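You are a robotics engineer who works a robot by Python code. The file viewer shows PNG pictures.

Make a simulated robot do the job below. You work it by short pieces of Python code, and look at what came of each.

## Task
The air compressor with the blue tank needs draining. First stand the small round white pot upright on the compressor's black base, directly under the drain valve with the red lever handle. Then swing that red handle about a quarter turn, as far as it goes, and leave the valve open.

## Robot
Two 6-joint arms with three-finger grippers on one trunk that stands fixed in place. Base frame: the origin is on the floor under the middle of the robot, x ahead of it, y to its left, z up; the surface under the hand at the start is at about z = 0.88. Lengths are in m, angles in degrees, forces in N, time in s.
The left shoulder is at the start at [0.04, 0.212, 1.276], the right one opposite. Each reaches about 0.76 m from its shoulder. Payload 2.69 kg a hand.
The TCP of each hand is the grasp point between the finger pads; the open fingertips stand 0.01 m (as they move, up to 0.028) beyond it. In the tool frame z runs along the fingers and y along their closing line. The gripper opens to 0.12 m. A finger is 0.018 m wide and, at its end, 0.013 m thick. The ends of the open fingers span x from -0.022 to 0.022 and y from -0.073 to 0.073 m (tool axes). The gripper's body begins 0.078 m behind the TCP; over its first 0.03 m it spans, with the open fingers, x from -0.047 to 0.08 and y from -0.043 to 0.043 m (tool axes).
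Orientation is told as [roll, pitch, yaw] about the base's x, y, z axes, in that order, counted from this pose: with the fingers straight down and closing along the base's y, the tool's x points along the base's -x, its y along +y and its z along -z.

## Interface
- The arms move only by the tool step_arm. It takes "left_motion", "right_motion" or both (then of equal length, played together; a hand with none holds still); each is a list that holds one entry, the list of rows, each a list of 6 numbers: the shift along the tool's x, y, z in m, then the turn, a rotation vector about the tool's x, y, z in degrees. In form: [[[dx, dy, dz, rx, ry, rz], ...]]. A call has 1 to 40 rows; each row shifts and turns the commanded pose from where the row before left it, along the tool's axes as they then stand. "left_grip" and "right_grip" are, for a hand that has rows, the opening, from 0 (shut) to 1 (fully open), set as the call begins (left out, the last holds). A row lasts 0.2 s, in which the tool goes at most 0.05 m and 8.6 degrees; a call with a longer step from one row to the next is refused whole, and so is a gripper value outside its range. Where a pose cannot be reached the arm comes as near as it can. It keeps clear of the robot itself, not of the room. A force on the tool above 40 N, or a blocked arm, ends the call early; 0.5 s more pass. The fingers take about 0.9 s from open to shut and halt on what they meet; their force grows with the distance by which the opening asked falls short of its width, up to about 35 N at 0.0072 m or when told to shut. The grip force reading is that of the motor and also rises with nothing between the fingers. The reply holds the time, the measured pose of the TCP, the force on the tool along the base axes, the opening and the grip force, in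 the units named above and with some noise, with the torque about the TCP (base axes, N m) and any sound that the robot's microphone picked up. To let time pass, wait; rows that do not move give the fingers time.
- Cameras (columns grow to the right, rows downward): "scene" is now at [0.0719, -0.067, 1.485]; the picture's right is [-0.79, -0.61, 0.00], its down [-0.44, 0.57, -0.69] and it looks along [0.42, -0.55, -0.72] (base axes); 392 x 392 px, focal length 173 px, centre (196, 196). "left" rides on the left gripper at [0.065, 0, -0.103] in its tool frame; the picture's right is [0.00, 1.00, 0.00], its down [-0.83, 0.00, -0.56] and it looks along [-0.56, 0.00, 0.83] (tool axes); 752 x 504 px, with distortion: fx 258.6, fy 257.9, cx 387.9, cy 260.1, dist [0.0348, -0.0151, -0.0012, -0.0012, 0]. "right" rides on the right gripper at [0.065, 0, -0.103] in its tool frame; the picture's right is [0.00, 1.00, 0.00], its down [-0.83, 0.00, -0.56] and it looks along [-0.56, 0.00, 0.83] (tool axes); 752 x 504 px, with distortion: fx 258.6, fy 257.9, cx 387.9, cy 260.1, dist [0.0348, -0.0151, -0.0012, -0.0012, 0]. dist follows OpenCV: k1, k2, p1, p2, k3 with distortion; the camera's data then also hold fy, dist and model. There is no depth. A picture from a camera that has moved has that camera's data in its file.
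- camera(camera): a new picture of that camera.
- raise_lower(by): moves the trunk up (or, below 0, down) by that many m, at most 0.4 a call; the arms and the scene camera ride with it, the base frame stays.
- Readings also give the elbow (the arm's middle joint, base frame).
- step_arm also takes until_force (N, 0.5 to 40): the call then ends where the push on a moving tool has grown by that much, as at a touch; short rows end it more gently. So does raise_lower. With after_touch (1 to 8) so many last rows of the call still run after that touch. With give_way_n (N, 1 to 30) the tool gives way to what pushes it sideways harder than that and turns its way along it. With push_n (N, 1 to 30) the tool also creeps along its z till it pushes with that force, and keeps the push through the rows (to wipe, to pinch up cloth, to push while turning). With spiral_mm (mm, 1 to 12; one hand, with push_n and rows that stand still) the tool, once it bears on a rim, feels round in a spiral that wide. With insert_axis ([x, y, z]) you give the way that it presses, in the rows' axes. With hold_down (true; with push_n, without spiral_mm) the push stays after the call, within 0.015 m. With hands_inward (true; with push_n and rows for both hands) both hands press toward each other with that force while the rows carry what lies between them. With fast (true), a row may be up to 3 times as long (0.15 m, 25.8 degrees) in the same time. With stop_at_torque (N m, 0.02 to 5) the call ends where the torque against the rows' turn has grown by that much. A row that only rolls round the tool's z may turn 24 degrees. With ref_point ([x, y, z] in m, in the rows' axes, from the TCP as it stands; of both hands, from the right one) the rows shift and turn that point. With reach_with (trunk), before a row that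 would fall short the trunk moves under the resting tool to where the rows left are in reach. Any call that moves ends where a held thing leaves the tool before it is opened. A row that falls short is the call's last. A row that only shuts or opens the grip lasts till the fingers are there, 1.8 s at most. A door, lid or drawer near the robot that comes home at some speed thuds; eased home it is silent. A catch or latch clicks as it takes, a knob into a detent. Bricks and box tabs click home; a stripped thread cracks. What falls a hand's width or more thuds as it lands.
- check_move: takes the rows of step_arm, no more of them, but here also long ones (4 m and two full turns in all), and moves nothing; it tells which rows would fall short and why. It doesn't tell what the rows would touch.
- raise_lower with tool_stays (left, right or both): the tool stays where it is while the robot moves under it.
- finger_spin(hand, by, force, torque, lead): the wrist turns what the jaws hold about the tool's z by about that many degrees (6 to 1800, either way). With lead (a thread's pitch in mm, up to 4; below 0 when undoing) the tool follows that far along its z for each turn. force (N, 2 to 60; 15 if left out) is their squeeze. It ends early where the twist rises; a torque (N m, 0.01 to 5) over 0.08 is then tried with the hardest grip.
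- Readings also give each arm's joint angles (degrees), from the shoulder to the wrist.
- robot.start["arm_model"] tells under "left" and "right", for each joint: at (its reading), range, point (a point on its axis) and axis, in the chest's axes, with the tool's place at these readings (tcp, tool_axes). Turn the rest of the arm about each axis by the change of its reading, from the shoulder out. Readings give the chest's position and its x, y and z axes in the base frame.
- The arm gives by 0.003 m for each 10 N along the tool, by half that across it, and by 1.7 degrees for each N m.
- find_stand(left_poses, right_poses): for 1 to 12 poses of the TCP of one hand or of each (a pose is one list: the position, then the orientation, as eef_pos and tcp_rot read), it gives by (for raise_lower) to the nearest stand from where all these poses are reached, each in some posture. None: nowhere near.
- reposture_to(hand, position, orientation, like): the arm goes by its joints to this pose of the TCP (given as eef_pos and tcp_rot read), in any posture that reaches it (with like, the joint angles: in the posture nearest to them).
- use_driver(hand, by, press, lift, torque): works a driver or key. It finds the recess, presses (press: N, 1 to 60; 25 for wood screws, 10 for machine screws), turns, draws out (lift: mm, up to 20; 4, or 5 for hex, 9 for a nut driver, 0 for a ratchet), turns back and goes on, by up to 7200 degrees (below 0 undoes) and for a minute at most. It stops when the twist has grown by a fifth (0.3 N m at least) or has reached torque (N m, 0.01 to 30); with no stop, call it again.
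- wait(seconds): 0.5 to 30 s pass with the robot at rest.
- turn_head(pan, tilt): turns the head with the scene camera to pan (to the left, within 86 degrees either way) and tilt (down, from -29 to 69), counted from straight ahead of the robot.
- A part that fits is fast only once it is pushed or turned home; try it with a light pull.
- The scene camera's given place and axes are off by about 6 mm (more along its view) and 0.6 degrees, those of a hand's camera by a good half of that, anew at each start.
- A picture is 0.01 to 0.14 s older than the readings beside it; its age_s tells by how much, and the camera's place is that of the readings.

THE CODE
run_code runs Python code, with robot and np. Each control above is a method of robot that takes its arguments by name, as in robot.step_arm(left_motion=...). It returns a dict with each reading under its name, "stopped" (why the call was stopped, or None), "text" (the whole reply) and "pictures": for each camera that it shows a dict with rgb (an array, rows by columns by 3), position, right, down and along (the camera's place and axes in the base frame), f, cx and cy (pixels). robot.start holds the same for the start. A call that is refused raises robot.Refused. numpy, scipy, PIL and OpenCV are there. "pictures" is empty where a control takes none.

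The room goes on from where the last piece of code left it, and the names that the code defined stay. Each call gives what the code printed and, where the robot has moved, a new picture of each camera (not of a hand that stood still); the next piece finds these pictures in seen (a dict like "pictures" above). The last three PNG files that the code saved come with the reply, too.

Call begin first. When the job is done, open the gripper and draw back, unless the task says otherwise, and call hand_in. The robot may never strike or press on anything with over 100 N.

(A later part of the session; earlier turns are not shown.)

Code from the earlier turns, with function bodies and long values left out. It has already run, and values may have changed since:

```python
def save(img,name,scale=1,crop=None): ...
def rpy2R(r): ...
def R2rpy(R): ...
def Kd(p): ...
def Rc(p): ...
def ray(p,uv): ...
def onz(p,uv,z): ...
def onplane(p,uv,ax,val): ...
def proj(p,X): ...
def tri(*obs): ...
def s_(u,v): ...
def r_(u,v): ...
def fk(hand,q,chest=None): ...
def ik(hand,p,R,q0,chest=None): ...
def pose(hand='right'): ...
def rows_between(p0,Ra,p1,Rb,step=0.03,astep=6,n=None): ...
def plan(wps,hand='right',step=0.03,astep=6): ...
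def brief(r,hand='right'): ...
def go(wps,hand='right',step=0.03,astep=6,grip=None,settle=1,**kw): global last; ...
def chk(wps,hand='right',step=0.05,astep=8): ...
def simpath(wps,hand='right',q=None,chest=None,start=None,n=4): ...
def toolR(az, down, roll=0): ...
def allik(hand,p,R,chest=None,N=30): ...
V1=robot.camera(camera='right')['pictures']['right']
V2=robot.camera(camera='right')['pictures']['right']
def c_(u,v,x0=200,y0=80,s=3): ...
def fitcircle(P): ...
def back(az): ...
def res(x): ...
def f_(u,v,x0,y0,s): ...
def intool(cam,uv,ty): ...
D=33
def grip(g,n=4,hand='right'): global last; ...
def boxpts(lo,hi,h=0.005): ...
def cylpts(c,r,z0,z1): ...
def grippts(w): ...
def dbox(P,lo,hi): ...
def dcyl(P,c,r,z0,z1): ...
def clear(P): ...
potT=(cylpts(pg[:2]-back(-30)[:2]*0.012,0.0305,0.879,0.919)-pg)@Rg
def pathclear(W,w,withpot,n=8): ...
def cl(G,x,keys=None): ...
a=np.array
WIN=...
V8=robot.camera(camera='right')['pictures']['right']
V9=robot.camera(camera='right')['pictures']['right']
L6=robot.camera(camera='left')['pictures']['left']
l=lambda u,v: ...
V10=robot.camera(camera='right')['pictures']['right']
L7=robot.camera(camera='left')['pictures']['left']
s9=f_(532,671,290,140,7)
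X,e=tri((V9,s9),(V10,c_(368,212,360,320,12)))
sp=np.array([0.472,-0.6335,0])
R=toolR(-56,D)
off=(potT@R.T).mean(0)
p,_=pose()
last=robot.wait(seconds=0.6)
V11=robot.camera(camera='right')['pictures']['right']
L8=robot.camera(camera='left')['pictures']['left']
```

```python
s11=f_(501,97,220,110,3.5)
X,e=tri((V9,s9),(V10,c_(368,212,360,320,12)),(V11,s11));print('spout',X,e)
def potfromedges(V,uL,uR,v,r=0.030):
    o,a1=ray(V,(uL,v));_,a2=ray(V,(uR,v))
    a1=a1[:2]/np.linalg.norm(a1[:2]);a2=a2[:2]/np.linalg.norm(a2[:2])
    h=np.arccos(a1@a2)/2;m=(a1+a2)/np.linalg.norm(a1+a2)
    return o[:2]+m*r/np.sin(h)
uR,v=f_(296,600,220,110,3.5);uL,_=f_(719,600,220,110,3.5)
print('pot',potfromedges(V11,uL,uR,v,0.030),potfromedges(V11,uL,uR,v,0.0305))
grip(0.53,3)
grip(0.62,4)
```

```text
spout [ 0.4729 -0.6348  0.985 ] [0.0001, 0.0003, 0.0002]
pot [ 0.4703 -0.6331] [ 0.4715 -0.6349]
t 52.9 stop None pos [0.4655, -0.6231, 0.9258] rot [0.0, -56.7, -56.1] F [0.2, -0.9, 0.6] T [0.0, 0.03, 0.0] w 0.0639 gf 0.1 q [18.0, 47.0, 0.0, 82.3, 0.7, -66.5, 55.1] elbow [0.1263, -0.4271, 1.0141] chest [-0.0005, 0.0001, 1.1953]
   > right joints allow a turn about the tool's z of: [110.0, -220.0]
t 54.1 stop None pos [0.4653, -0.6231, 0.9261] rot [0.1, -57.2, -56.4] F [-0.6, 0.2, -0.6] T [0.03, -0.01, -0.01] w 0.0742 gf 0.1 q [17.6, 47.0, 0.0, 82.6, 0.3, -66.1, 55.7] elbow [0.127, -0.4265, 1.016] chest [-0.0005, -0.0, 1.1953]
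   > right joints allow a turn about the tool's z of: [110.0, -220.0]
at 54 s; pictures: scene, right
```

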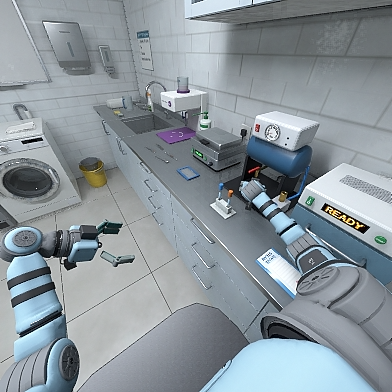

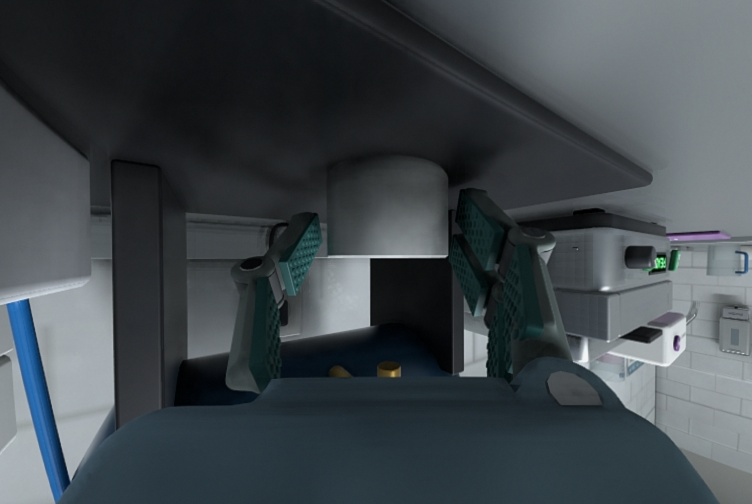

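```python
WOUT=[(a([0.456,-0.61,0.936]),toolR(-56,D)),(a([0.445,-0.592,0.952]),toolR(-54,D)),(a([0.427,-0.572,0.977]),toolR(-51,D)),(a([0.414,-0.56,1.0]),toolR(-50,D))]
print(pathclear([pose()]+WOUT,0.074,False))
go(WOUT,step=0.005,settle=3,until_force=4)
V12=robot.camera(camera='right')['pictures']['right']
L9=robot.camera(camera='left')['pictures']['left']
save(L9['rgb'][::-1,::-1],'a.png',6,(290,150,470,300))
save(V12['rgb'][::-1,::-1],'b.png',4,(240,150,500,400))
```

```text
{'box': 0.016, 'brass': 0.046, 'orange': 0.024, 'blue': 0.06, 'stand': 0.033, 'lever': 0.012, 'spout': 0.033, 'tank': 0.075, 'head': 0.122, 'leg': 0.04}
t 59.7 stop None pos [0.4141, -0.5596, 0.9973] rot [-0.2, -56.6, -49.7] F [0.1, 1.0, -0.2] T [-0.03, 0.02, 0.0] w 0.0742 gf 0.1 q [-0.3, 70.3, 0.0, 114.6, 17.8, -80.5, 73.9] elbow [0.0678, -0.4892, 1.0951] chest [-0.0005, -0.0, 1.1953]
   > right joints allow a turn about the tool's z of: [100.0, -240.0]
at 60 s; pictures: scene, right, a.png, b.png
```

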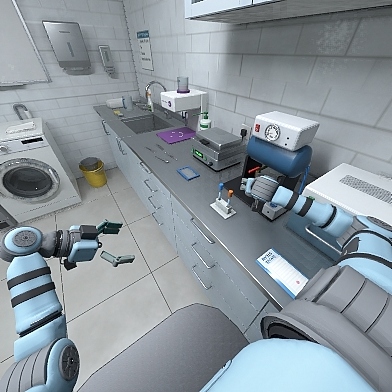

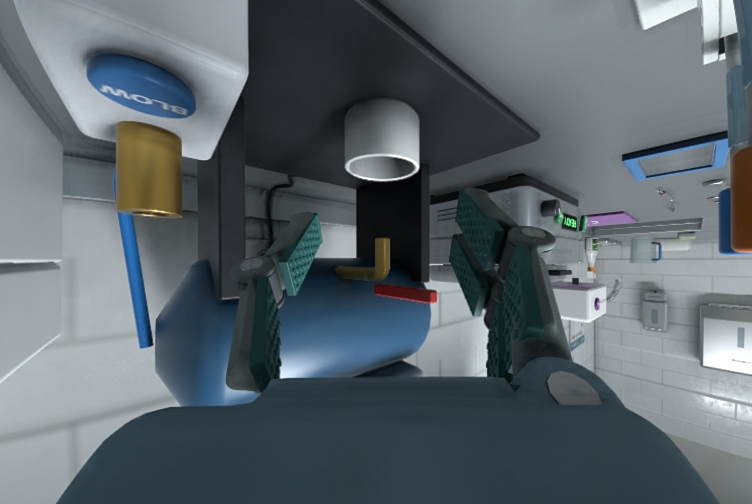

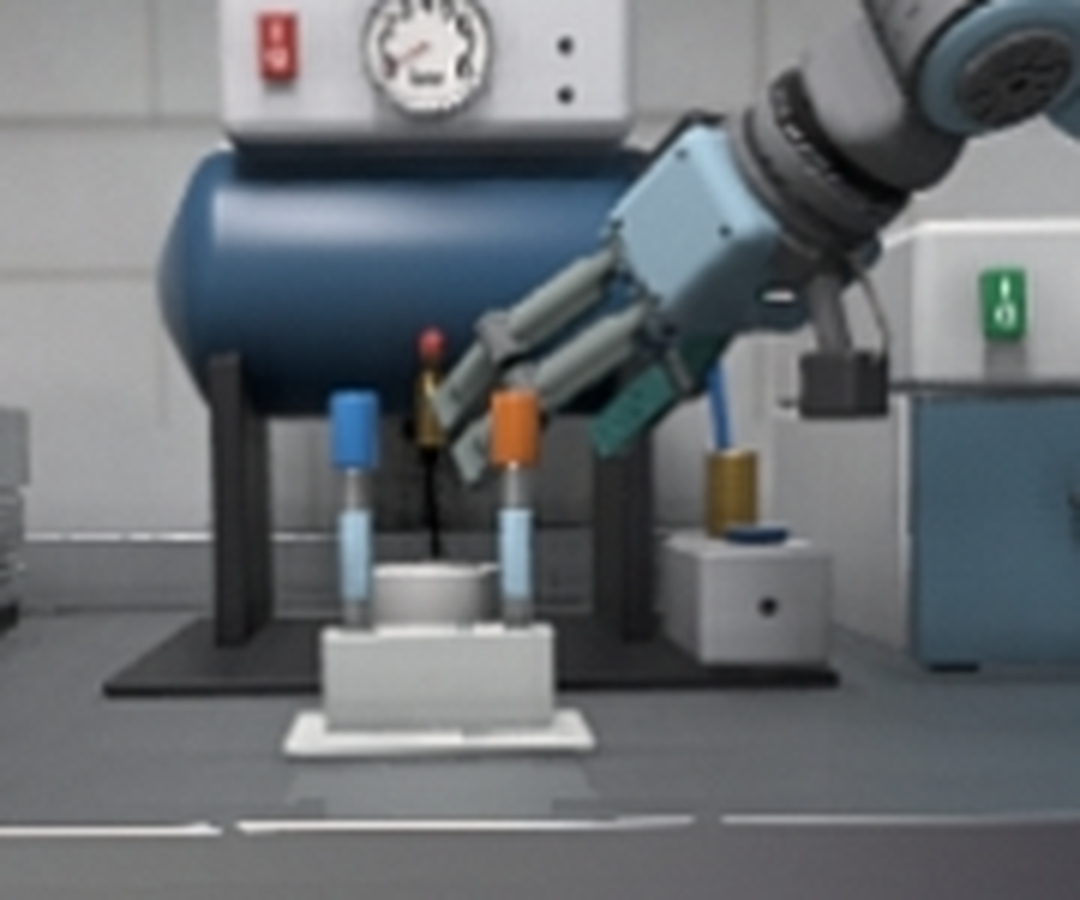

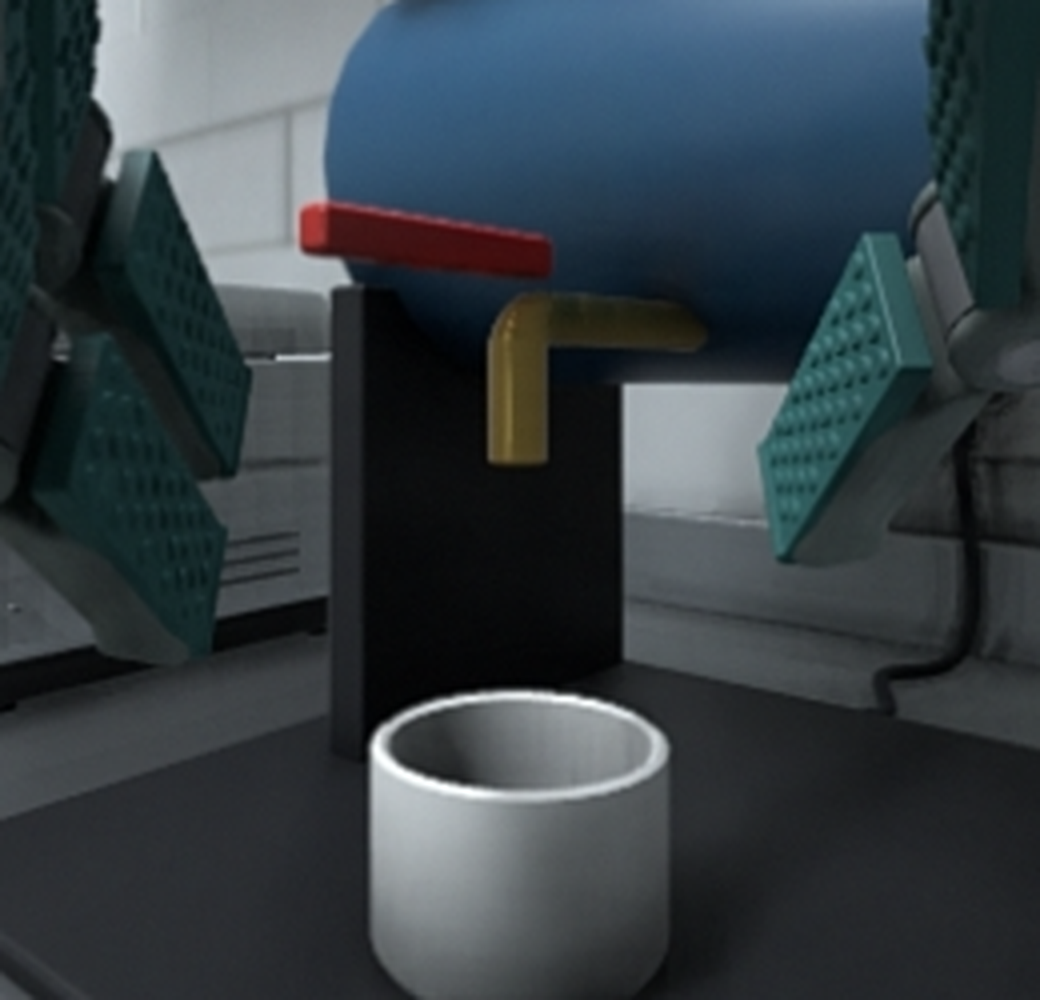

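```python
print('lever tip',tri((V12,f_(313,228,240,150,4)),(V9,f_(138,168,290,140,7)),(V2,c_(636,281,370,160,10)),(L9,f_(431,343,290,150,6))))
print('lever tip',tri((V12,f_(313,228,240,150,4)),(V9,f_(138,168,290,140,7)),(V2,c_(636,281,370,160,10))))
H=np.array([0.472,-0.634,1.027]);DL=40
def pushpose(th,gap=0.0,r=0.04,az=None,sgn=1):
    # sgn=1: swing toward -x, the thumb's outer tip corner pushes
    t=np.radians(th);u=a([-sgn*np.sin(t),np.cos(t),0]);n=a([-sgn*np.cos(t),-np.sin(t),0])
    if az is None: az=-88+th*0.3
    R=toolR(az,DL);C=H+r*u-(0.004+gap)*n
    return C-R@a([-0.003,-sgn*0.012,0.027]),R
pp,RR=pushpose(0,0.008)
WP=[(a([0.412,-0.545,1.06]),toolR(-50,D)),(a([0.46,-0.51,1.085]),toolR(-65,DL)),(pp+[0,0.04,0.025],RR),(pp,RR)]
ARC=[pushpose(t) for t in range(0,91,15)]
simpath(WP+ARC,n=1);chk(WP+ARC)
print(pathclear([pose()]+WP,0.0,False));print(pathclear(ARC,0.0,False))
```

```text
lever tip (array([ 0.4717, -0.579 ,  1.0263]), [0.001, 0.0008, 0.002, 0.0017])
lever tip (array([ 0.4699, -0.5777,  1.026 ]), [0.0011, 0.0005, 0.0012])
[ 0.412 -0.545  1.06 ] [  8.  75.   0. 120.  25. -90.  72.] e 0.0000 elb [ 0.078 -0.495  1.123] wr [ 0.293 -0.403  1.18 ]
[ 0.46  -0.51   1.085] [  45.   33.    0.  102.  -14. -115.   38.] e 0.0011 elb [ 0.235 -0.37   1.042] wr [ 0.389 -0.357  1.226]
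[ 0.495 -0.531  1.067] [  60.   21.    0.   67.  -37. -106.   53.] e 0.0000 elb [ 0.289 -0.319  1.082] wr [ 0.489 -0.362  1.209]
[ 0.495 -0.571  1.042] [ 59.  26.   0.  60. -33. -98.  56.] e 0.0000 elb [ 0.28  -0.34   1.084] wr [ 0.489 -0.402  1.184]
[ 0.487 -0.571  1.042] [  57.   27.    0.   64.  -32. -100.   55.] e 0.0000 elb [ 0.274 -0.344  1.076] wr [ 0.481 -0.402  1.184]
[ 0.475 -0.571  1.042] [  51.   30.    0.   75.  -26. -103.   51.] e 0.0000 elb [ 0.255 -0.358  1.059] wr [ 0.456 -0.403  1.184]
[ 0.463 -0.573  1.042] [  46.   34.    0.   83.  -19. -105.   49.] e 0.0000 elb [ 0.235 -0.375  1.048] wr [ 0.431 -0.407  1.184]
[ 0.452 -0.578  1.042] [  42.   39.    0.   89.  -11. -105.   49.] e 0.0000 elb [ 0.213 -0.395  1.043] wr [ 0.407 -0.415  1.184]
[ 0.443 -0.585  1.042] [  37.   44.    0.   93.   -3. -104.   49.] e 0.0000 elb [ 0.188 -0.417  1.046] wr [ 0.385 -0.427  1.184]
[ 0.436 -0.594  1.042] [  33.   51.    0.   96.    6. -101.   51.] e 0.0000 elb [ 0.163 -0.439  1.055] wr [ 0.366 -0.441  1.184]
[ 0.432 -0.604  1.042] [ 28.  57.   0.  97.  15. -96.  52.] e 0.0000 elb [ 0.138 -0.459  1.069] wr [ 0.35  -0.457  1.184]
every row is in reach
{'box': 0.056, 'brass': 0.082, 'orange': 0.032, 'blue': 0.027, 'stand': 0.086, 'lever': 0.005, 'spout': 0.031, 'tank': 0.063, 'head': 0.103, 'leg': 0.084}
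{'box': 0.098, 'brass': 0.091, 'orange': 0.027, 'blue': 0.027, 'stand': 0.107, 'lever': 0.0, 'spout': 0.014, 'tank': 0.035, 'head': 0.068, 'leg': 0.066}
at 60 s; pictures: scene
```

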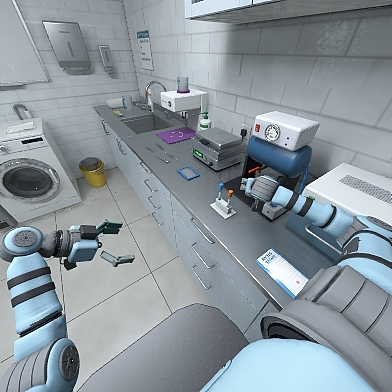

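```python
go([(a([0.412,-0.548,1.04]),toolR(-50,D))],step=0.01,settle=1)
grip(0.0,5)
WP=[(a([0.455,-0.52,1.06]),toolR(-63,35)),(pp+[0,0.04,0.018],RR)]
print(pathclear([pose()]+WP,0.0,False));simpath(WP,n=2)
go(WP,step=0.012,astep=4,settle=3)
V13=robot.camera(camera='right')['pictures']['right']
L10=robot.camera(camera='left')['pictures']['left']
save(L10['rgb'][::-1,::-1],'a.png',6,(290,130,470,280))
save(V13['rgb'][::-1,::-1],'b.png',4,(240,150,500,400))
```

```text
t 61.3 stop None pos [0.4123, -0.5478, 1.0438] rot [-0.1, -57.0, -49.8] F [0.5, -0.4, -0.6] T [0.01, 0.01, 0.0] w 0.0742 gf 0.1 q [4.0, 75.7, 0.0, 119.3, 23.9, -86.3, 75.1] elbow [0.0726, -0.4972, 1.1257] chest [-0.0003, -0.0, 1.1953]
   > right joints allow a turn about the tool's z of: [90.0, -240.0]
t 62.8 stop None pos [0.412, -0.5478, 1.0439] rot [0.2, -57.0, -49.9] F [-0.3, -0.1, 0.4] T [0.0, 0.0, 0.01] w 0.0 gf 25.4 q [3.8, 75.9, 0.0, 119.3, 24.0, -86.2, 75.3] elbow [0.071, -0.4928, 1.1253] chest [-0.0005, 0.0001, 1.1953]
   > right joints allow a turn about the tool's z of: [90.0, -240.0]
{'box': 0.089, 'brass': 0.102, 'orange': 0.054, 'blue': 0.06, 'stand': 0.116, 'lever': 0.027, 'spout': 0.066, 'tank': 0.09, 'head': 0.117, 'leg': 0.102}
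[ 0.434 -0.534  1.052] [  25.   50.    0.  114.    6. -103.   53.] e 0.0000 elb [ 0.143 -0.437  1.037] wr [ 0.332 -0.382  1.175]
[ 0.455 -0.52   1.06 ] [  36.   36.    0.  107.  -12. -108.   43.] e 0.0000 elb [ 0.201 -0.384  1.02 ] wr [ 0.373 -0.359  1.186]
[ 0.475 -0.525  1.06 ] [  47.   27.    0.   90.  -27. -108.   44.] e 0.0000 elb [ 0.249 -0.344  1.037] wr [ 0.431 -0.356  1.194]
[ 0.495 -0.531  1.06 ] [  59.   21.    0.   67.  -37. -105.   54.] e 0.0000 elb [ 0.287 -0.319  1.078] wr [ 0.489 -0.362  1.202]
t 65.9 stop None pos [0.4954, -0.5315, 1.058] rot [0.1, -50.5, -88.5] F [0.5, 0.8, 0.0] T [-0.02, 0.0, -0.01] w 0.0 gf 25.0 q [58.8, 21.2, 0.0, 67.2, -37.8, -105.0, 54.2] elbow [0.2869, -0.3202, 1.0777] chest [-0.0006, 0.0001, 1.1953]
   > right joints allow a turn about the tool's z of: [110.0, -220.0]
at 66 s; pictures: scene, right, a.png, b.png
```

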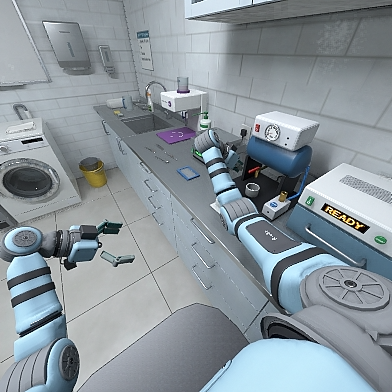

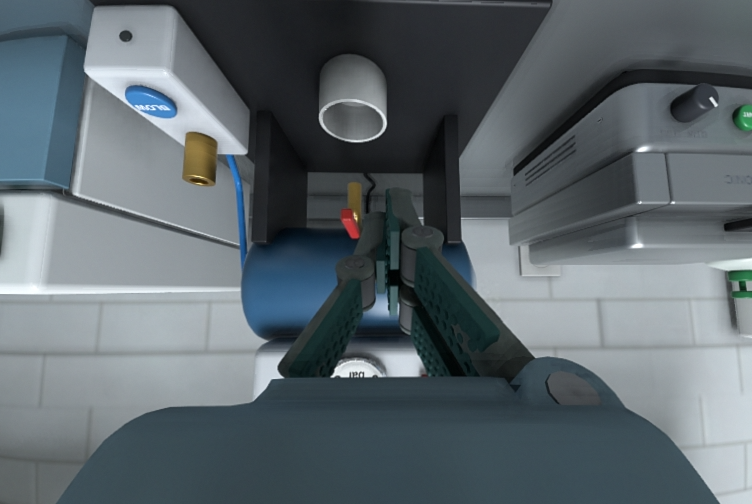

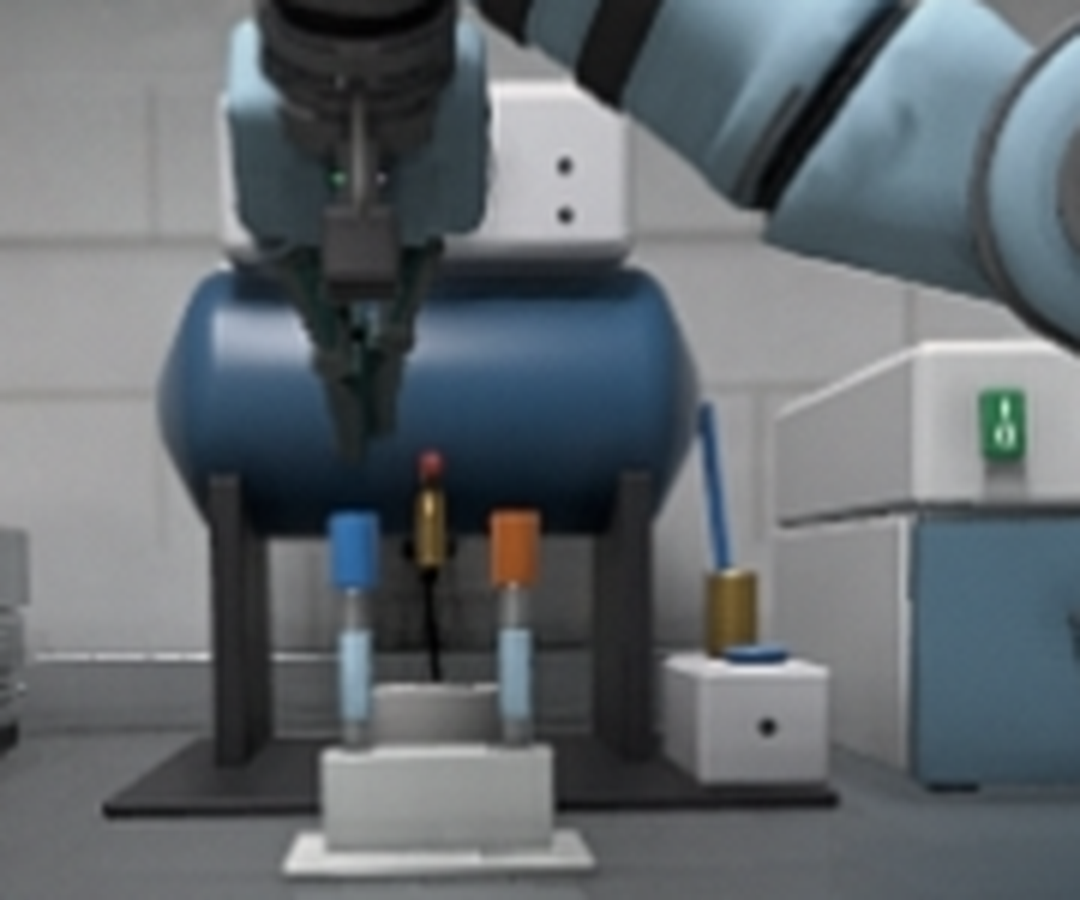

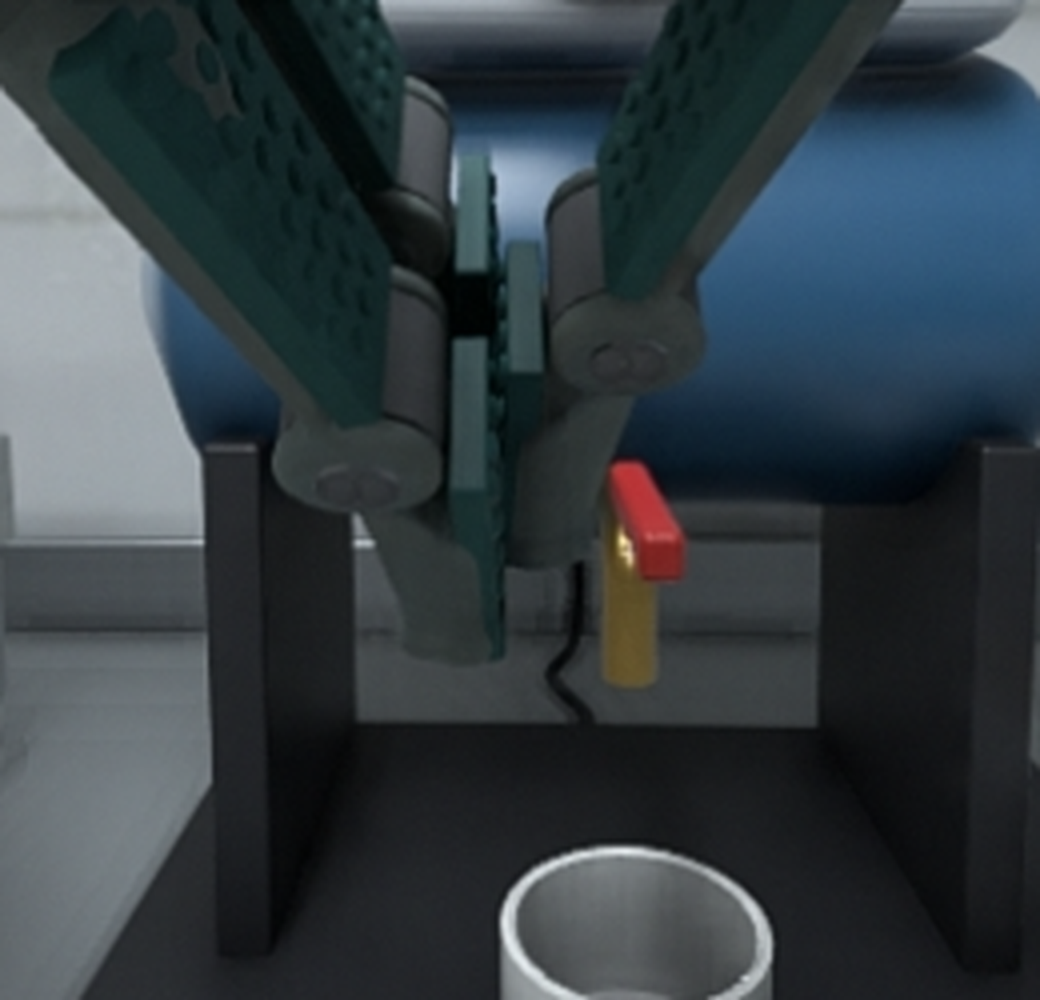

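```python
g=lambda u,v:f_(u,v,240,150,4)
print('lever tip',tri((V12,g(313,228)),(V13,g(662,558))))
print('spout',tri((V12,g(518,461)),(V13,g(630,682))))
print('pot',tri((V12,g(519,745)),(V13,(353,119.5))))
go([(pp+[0.002,0,0],RR)],step=0.005,settle=3,until_force=4)
Va=robot.camera(camera='right')['pictures']['right']
p1,R1=pushpose(12)
go([(pushpose(0)[0],RR),(p1,RR)],step=0.002,settle=0,until_force=5)
last=robot.wait(seconds=0.5);brief(last)
Vb=robot.camera(camera='right')['pictures']['right']
Lb=robot.camera(camera='left')['pictures']['left']
save(np.hstack([Va['rgb'][::-1,::-1][200:360,290:450],Vb['rgb'][::-1,::-1][200:360,290:450]]),'b.png',4.5)
save(Lb['rgb'][::-1,::-1],'a.png',8,(310,160,420,260))
```

```text
lever tip (array([ 0.4702, -0.5777,  1.0261]), [0.0011, 0.0011])
spout (array([ 0.4694, -0.6306,  0.9838]), [0.0003, 0.0003])
pot (array([ 0.468 , -0.6296,  0.9265]), [0.0, 0.0])
t 68.5 stop None pos [0.497, -0.571, 1.0415] rot [0.2, -49.9, -88.2] F [-0.1, -0.1, -0.1] T [0.0, 0.03, 0.03] w 0.0 gf 25.6 q [59.3, 25.8, 0.0, 59.8, -32.7, -98.0, 56.3] elbow [0.2814, -0.3402, 1.0839] chest [-0.0004, 0.0002, 1.1953]
   > right joints allow a turn about the tool's z of: [110.0, -220.0]
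t 71.0 stop None pos [0.4768, -0.5699, 1.0427] rot [-0.5, -49.8, -87.4] F [0.3, 0.4, 1.3] T [-0.06, -0.02, 0.07] w 0.0 gf 24.9 q [54.6, 28.0, 0.0, 69.1, -30.1, -103.1, 54.0] elbow [0.2684, -0.3502, 1.0655] chest [-0.0002, 0.0003, 1.1953]
   > right joints allow a turn about the tool's z of: [110.0, -220.0]
t 71.6 stop None pos [0.477, -0.5702, 1.0423] rot [-0.7, -49.9, -87.4] F [-0.8, 0.5, 0.0] T [0.01, -0.03, 0.01] w 0.0 gf 24.9 q [54.7, 27.9, 0.0, 68.8, -30.4, -102.9, 54.0] elbow [0.2664, -0.3477, 1.0662] chest [-0.0004, 0.0001, 1.1953]
at 72 s; pictures: scene, right, b.png, a.png
```

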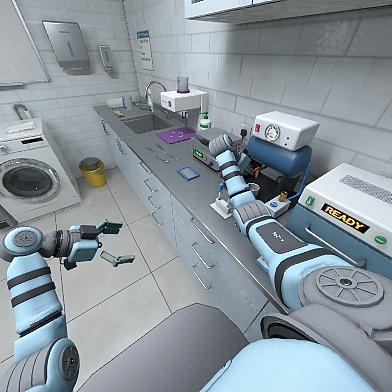

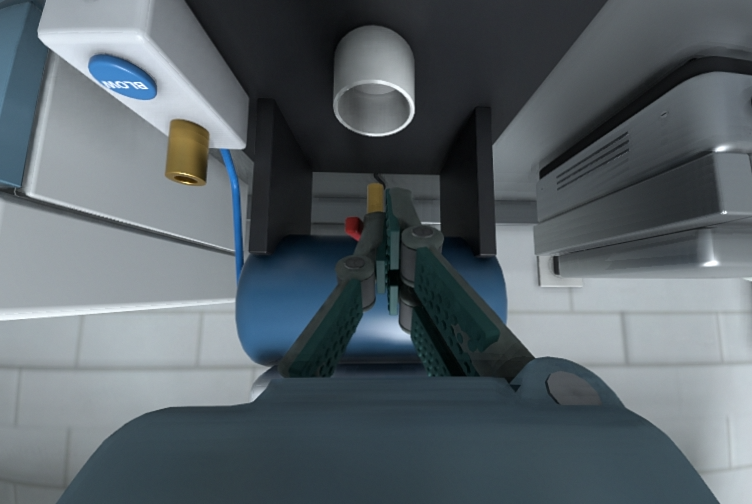

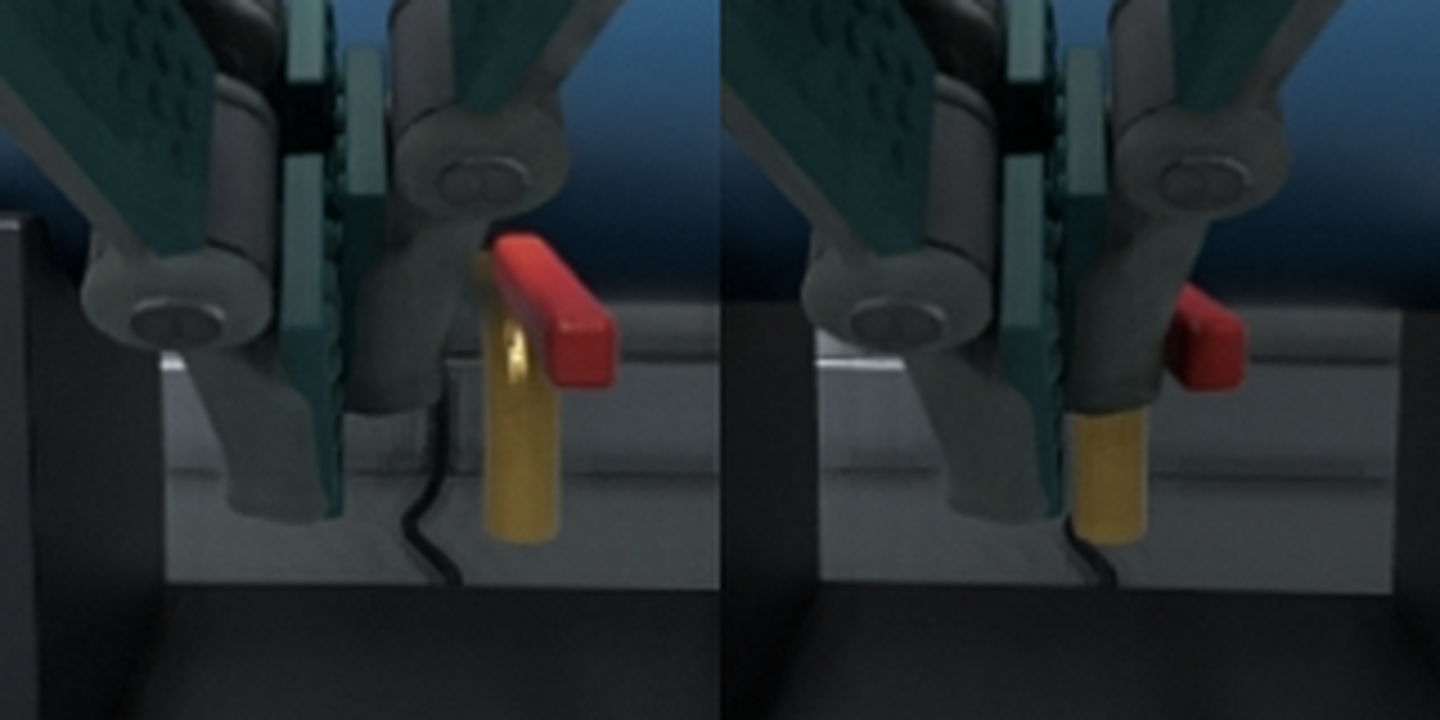

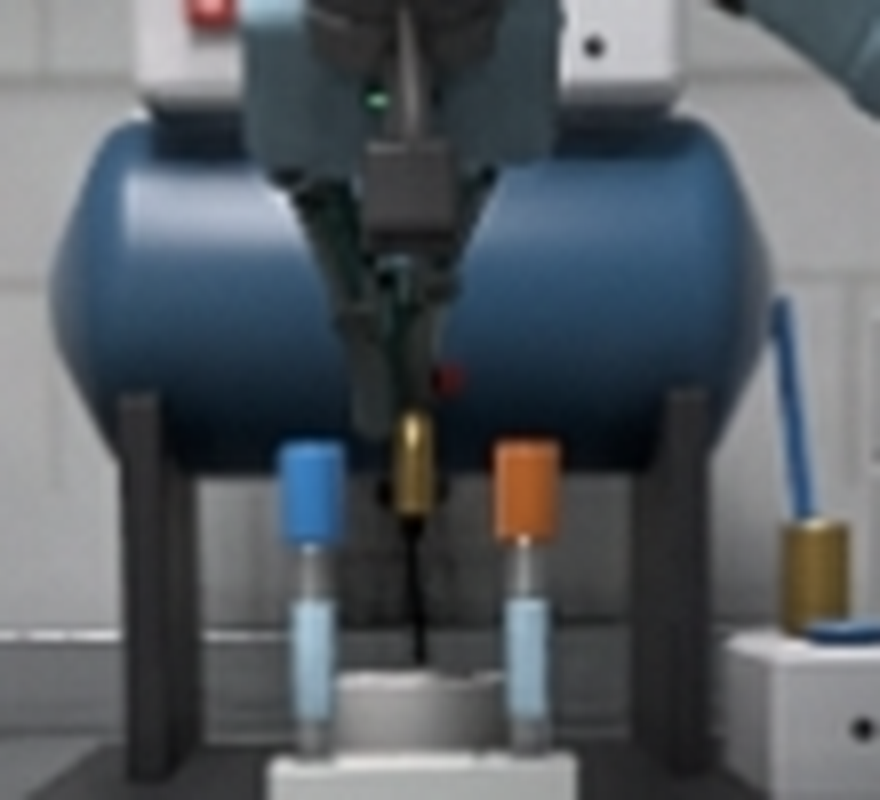

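```python
H=np.array([0.4705,-0.632,1.0265])
go([pushpose(t) for t in range(20,61,10)],step=0.003,astep=1.5,settle=2,until_force=6)
Vc=robot.camera(camera='right')['pictures']['right']
Lc=robot.camera(camera='left')['pictures']['left']
save(Vc['rgb'][::-1,::-1],'b.png',4,(270,200,490,470))
save(Lc['rgb'][::-1,::-1],'a.png',8,(310,160,420,260))
```

```text
t 75.4 stop None pos [0.4428, -0.5831, 1.0409] rot [0.1, -50.1, -70.1] F [-0.3, 1.1, 0.8] T [0.05, 0.0, 0.01] w 0.0 gf 25.0 q [36.7, 44.5, 0.0, 94.5, -2.6, -104.2, 49.8] elbow [0.1869, -0.4184, 1.0462] chest [-0.0003, 0.0004, 1.1953]
   > right joints allow a turn about the tool's z of: [120.0, -220.0]
at 77 s; pictures: scene, right, b.png, a.png
```

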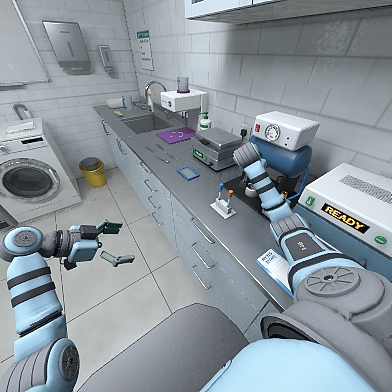

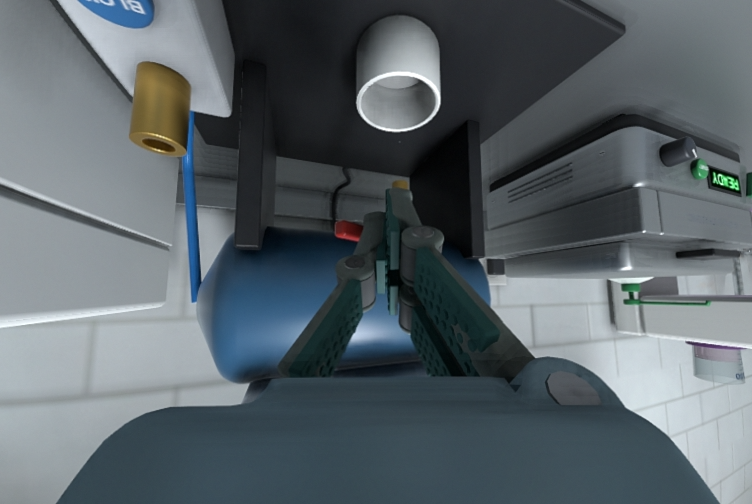

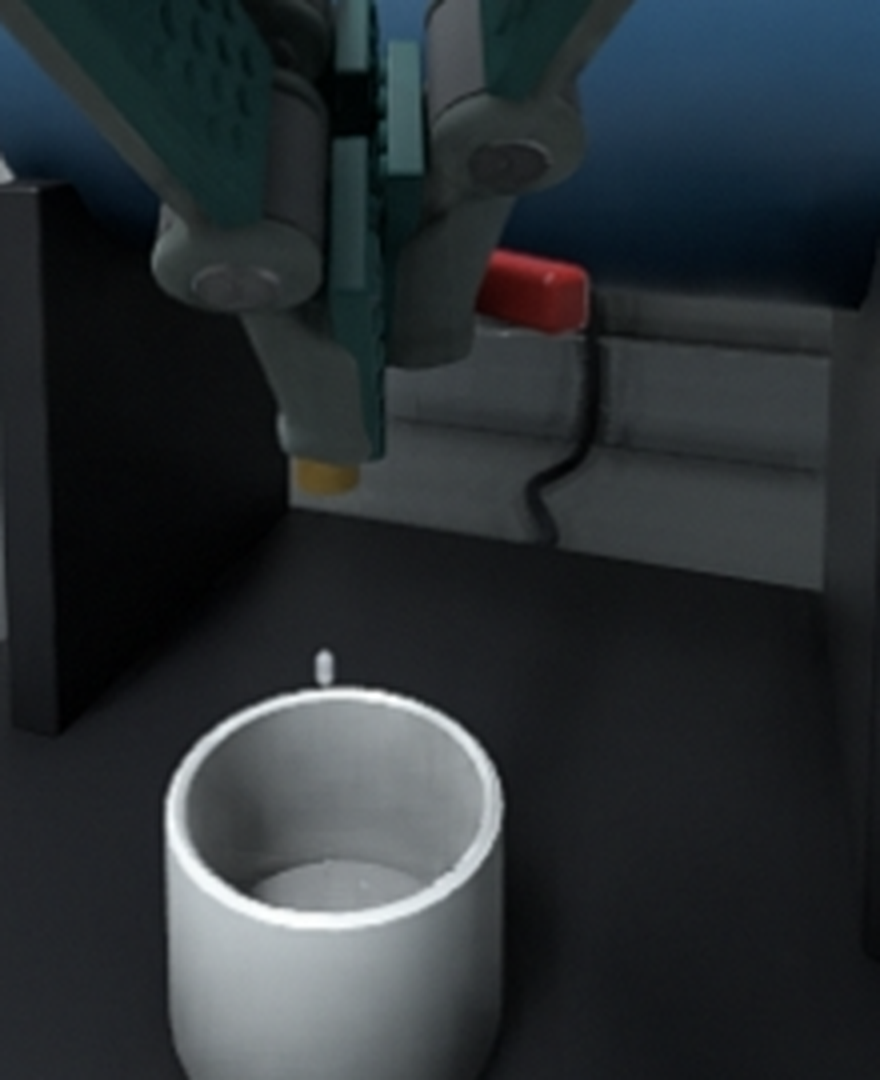

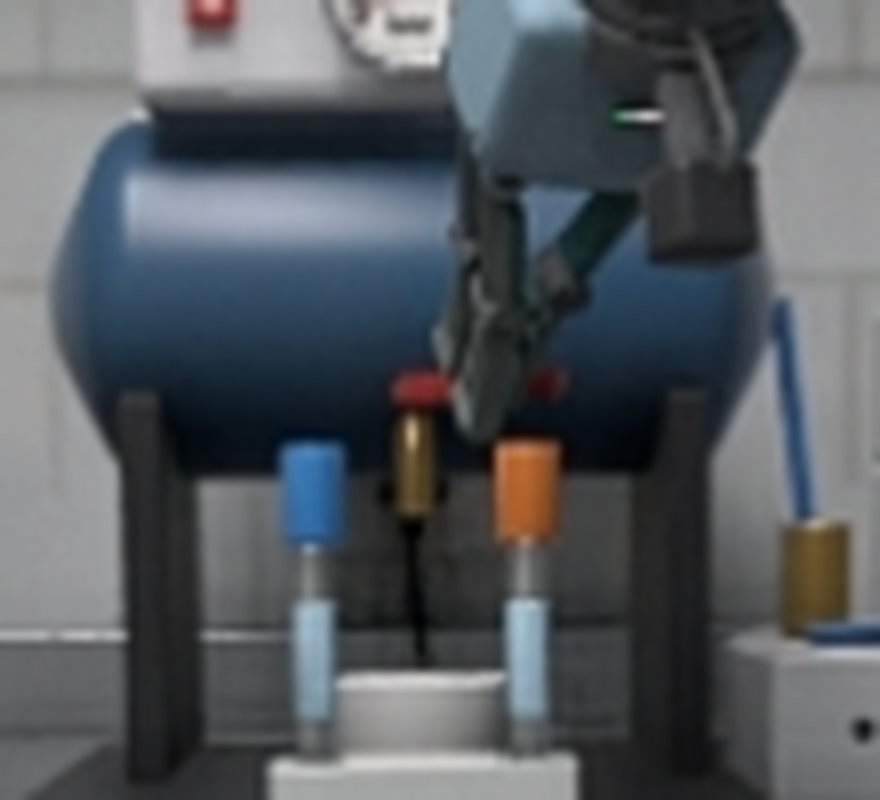

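```python
go([pushpose(t) for t in (70,80)],step=0.003,astep=1.5,settle=0,until_force=6)
if not last['stopped']:
    go([pushpose(t,az=-63) for t in (86,92,98,104)],step=0.001,astep=1.0,settle=0,until_force=5)
last=robot.wait(seconds=0.5);brief(last)
p,R=pose();C=p+R@a([-0.003,-0.012,0.027])-H;print('contact rel',C,np.degrees(np.arctan2(-C[0],C[1])+np.arcsin(0.004/np.hypot(C[0],C[1]))))
Vd=robot.camera(camera='right')['pictures']['right']
Ld=robot.camera(camera='left')['pictures']['left']
save(Vd['rgb'][::-1,::-1],'b.png',4,(250,200,490,480))
save(Ld['rgb'][::-1,::-1],'a.png',8,(310,160,420,260))
```

```text
t 82.1 stop None pos [0.4337, -0.5947, 1.0432] rot [0.4, -50.0, -64.2] F [0.4, 1.3, 0.9] T [-0.01, -0.02, 0.0] w 0.0 gf 25.7 q [30.7, 53.7, 0.0, 97.8, 10.5, -99.8, 52.3] elbow [0.1512, -0.4479, 1.0562] chest [-0.0006, 0.0002, 1.1953]
   > right joints allow a turn about the tool's z of: [120.0, -220.0]
t 84.4 stop stopped in row 7 (right hand): the force on the tool changed by as much as was asked; the commanded pose now lies on the row's line, as far along as the tool got pos [0.4298, -0.5956, 1.0413] rot [0.5, -50.4, -62.8] F [2.6, 2.8, 3.6] T [-0.08, -0.03, 0.06] w 0.0 gf 25.5 q [28.2, 56.1, 0.0, 98.9, 13.2, -97.9, 53.7] elbow [0.1429, -0.4533, 1.0633] chest [0.0013, 0.0009, 1.1945]
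   > right joints allow a turn about the tool's z of: [120.0, -220.0]
   > stopped in row 7 (right hand): the force on the tool changed by as much as was asked; the commanded pose now lies on the row's line, as far along as the tool got
t 85.2 stop None pos [0.4298, -0.5954, 1.041] rot [0.0, -50.2, -62.9] F [1.8, 2.5, 3.5] T [-0.12, -0.07, 0.06] w 0.0 gf 25.4 q [28.8, 55.3, 0.0, 98.6, 12.3, -98.5, 53.1] elbow [0.1411, -0.4529, 1.0613] chest [0.0012, 0.0007, 1.1945]
contact rel [-0.0411  0.011  -0.0005] 80.45818532520171
at 86 s; pictures: scene, right, b.png, a.png
```

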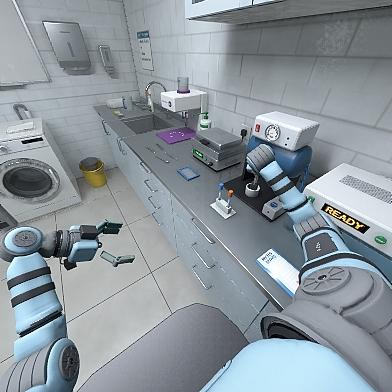

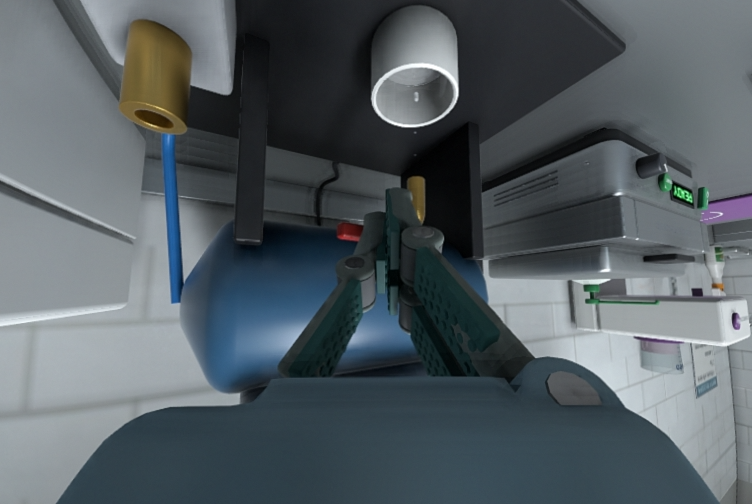

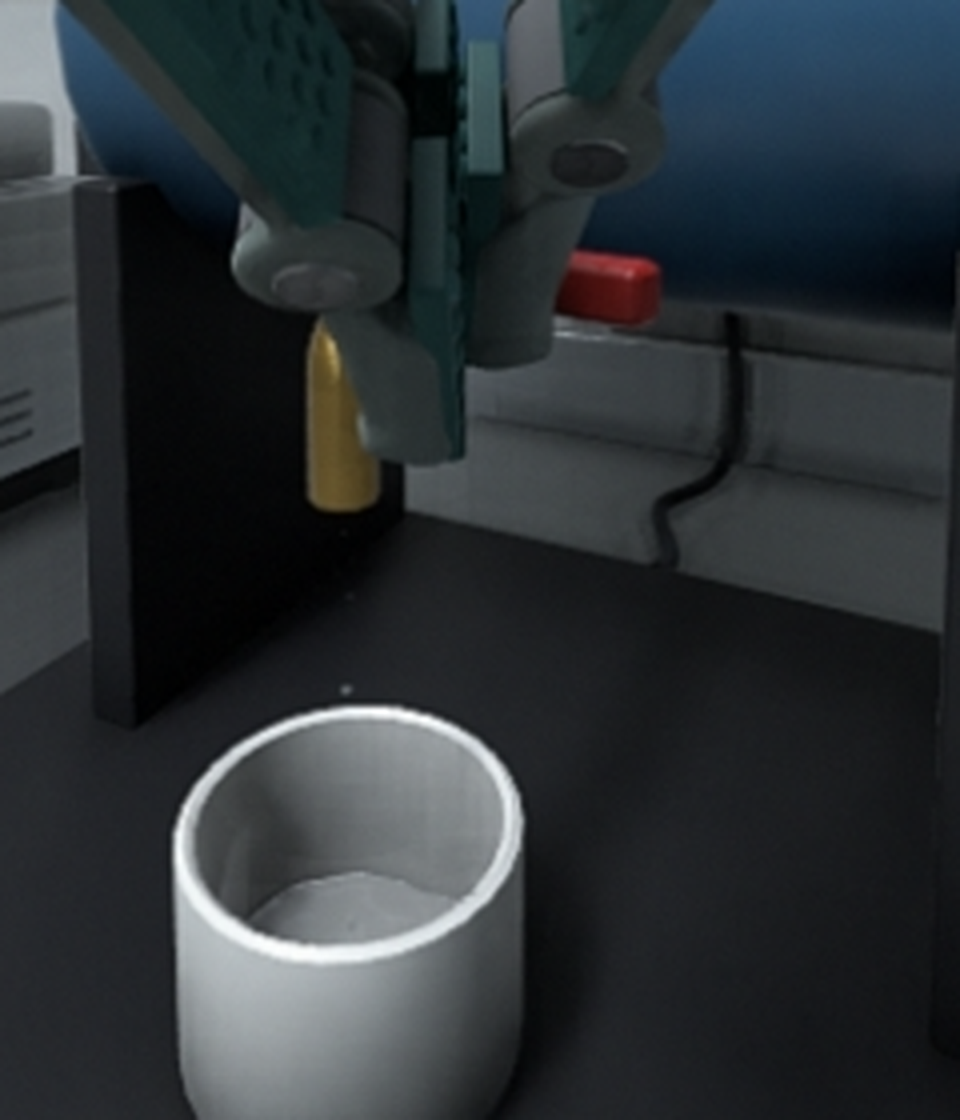

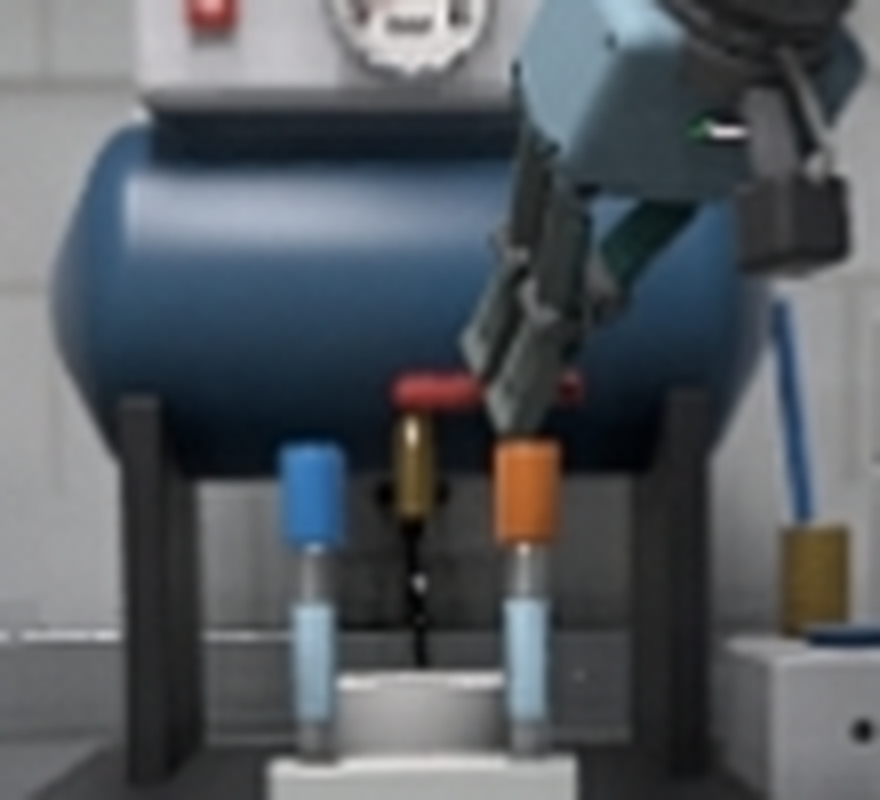

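```python
pstop,Rstop=pose()
go([(pstop+[0,0.012,0.004],None),(pstop+[0.0,0.04,0.025],None)],step=0.005,settle=2)
grip(0.6,4)
Ve=robot.camera(camera='right')['pictures']['right']
Le=robot.camera(camera='left')['pictures']['left']
save(Ve['rgb'][::-1,::-1],'b.png',8,(300,240,430,350))
save(Le['rgb'][::-1,::-1],'a.png',8,(310,160,420,260))
```

```text
t 92.8 stop None pos [0.4297, -0.5582, 1.0658] rot [0.0, -49.9, -63.0] F [0.1, -0.6, -0.2] T [-0.03, 0.0, 0.0] w 0.0 gf 25.9 q [34.5, 49.4, 0.0, 105.1, 6.7, -109.5, 49.2] elbow [0.1704, -0.4342, 1.0543] chest [0.0003, -0.0003, 1.1951]
   > right joints allow a turn about the tool's z of: [120.0, -220.0]
t 94.7 stop None pos [0.4294, -0.5583, 1.0658] rot [0.0, -49.9, -63.0] F [-0.3, 0.3, 0.1] T [0.02, -0.01, -0.01] w 0.0718 gf 0.1 q [34.5, 49.5, 0.0, 105.2, 6.8, -109.6, 49.3] elbow [0.1714, -0.4323, 1.0545] chest [0.0004, -0.0003, 1.1951]
   > right joints allow a turn about the tool's z of: [120.0, -220.0]
at 96 s; pictures: scene, right, b.png, a.png
```

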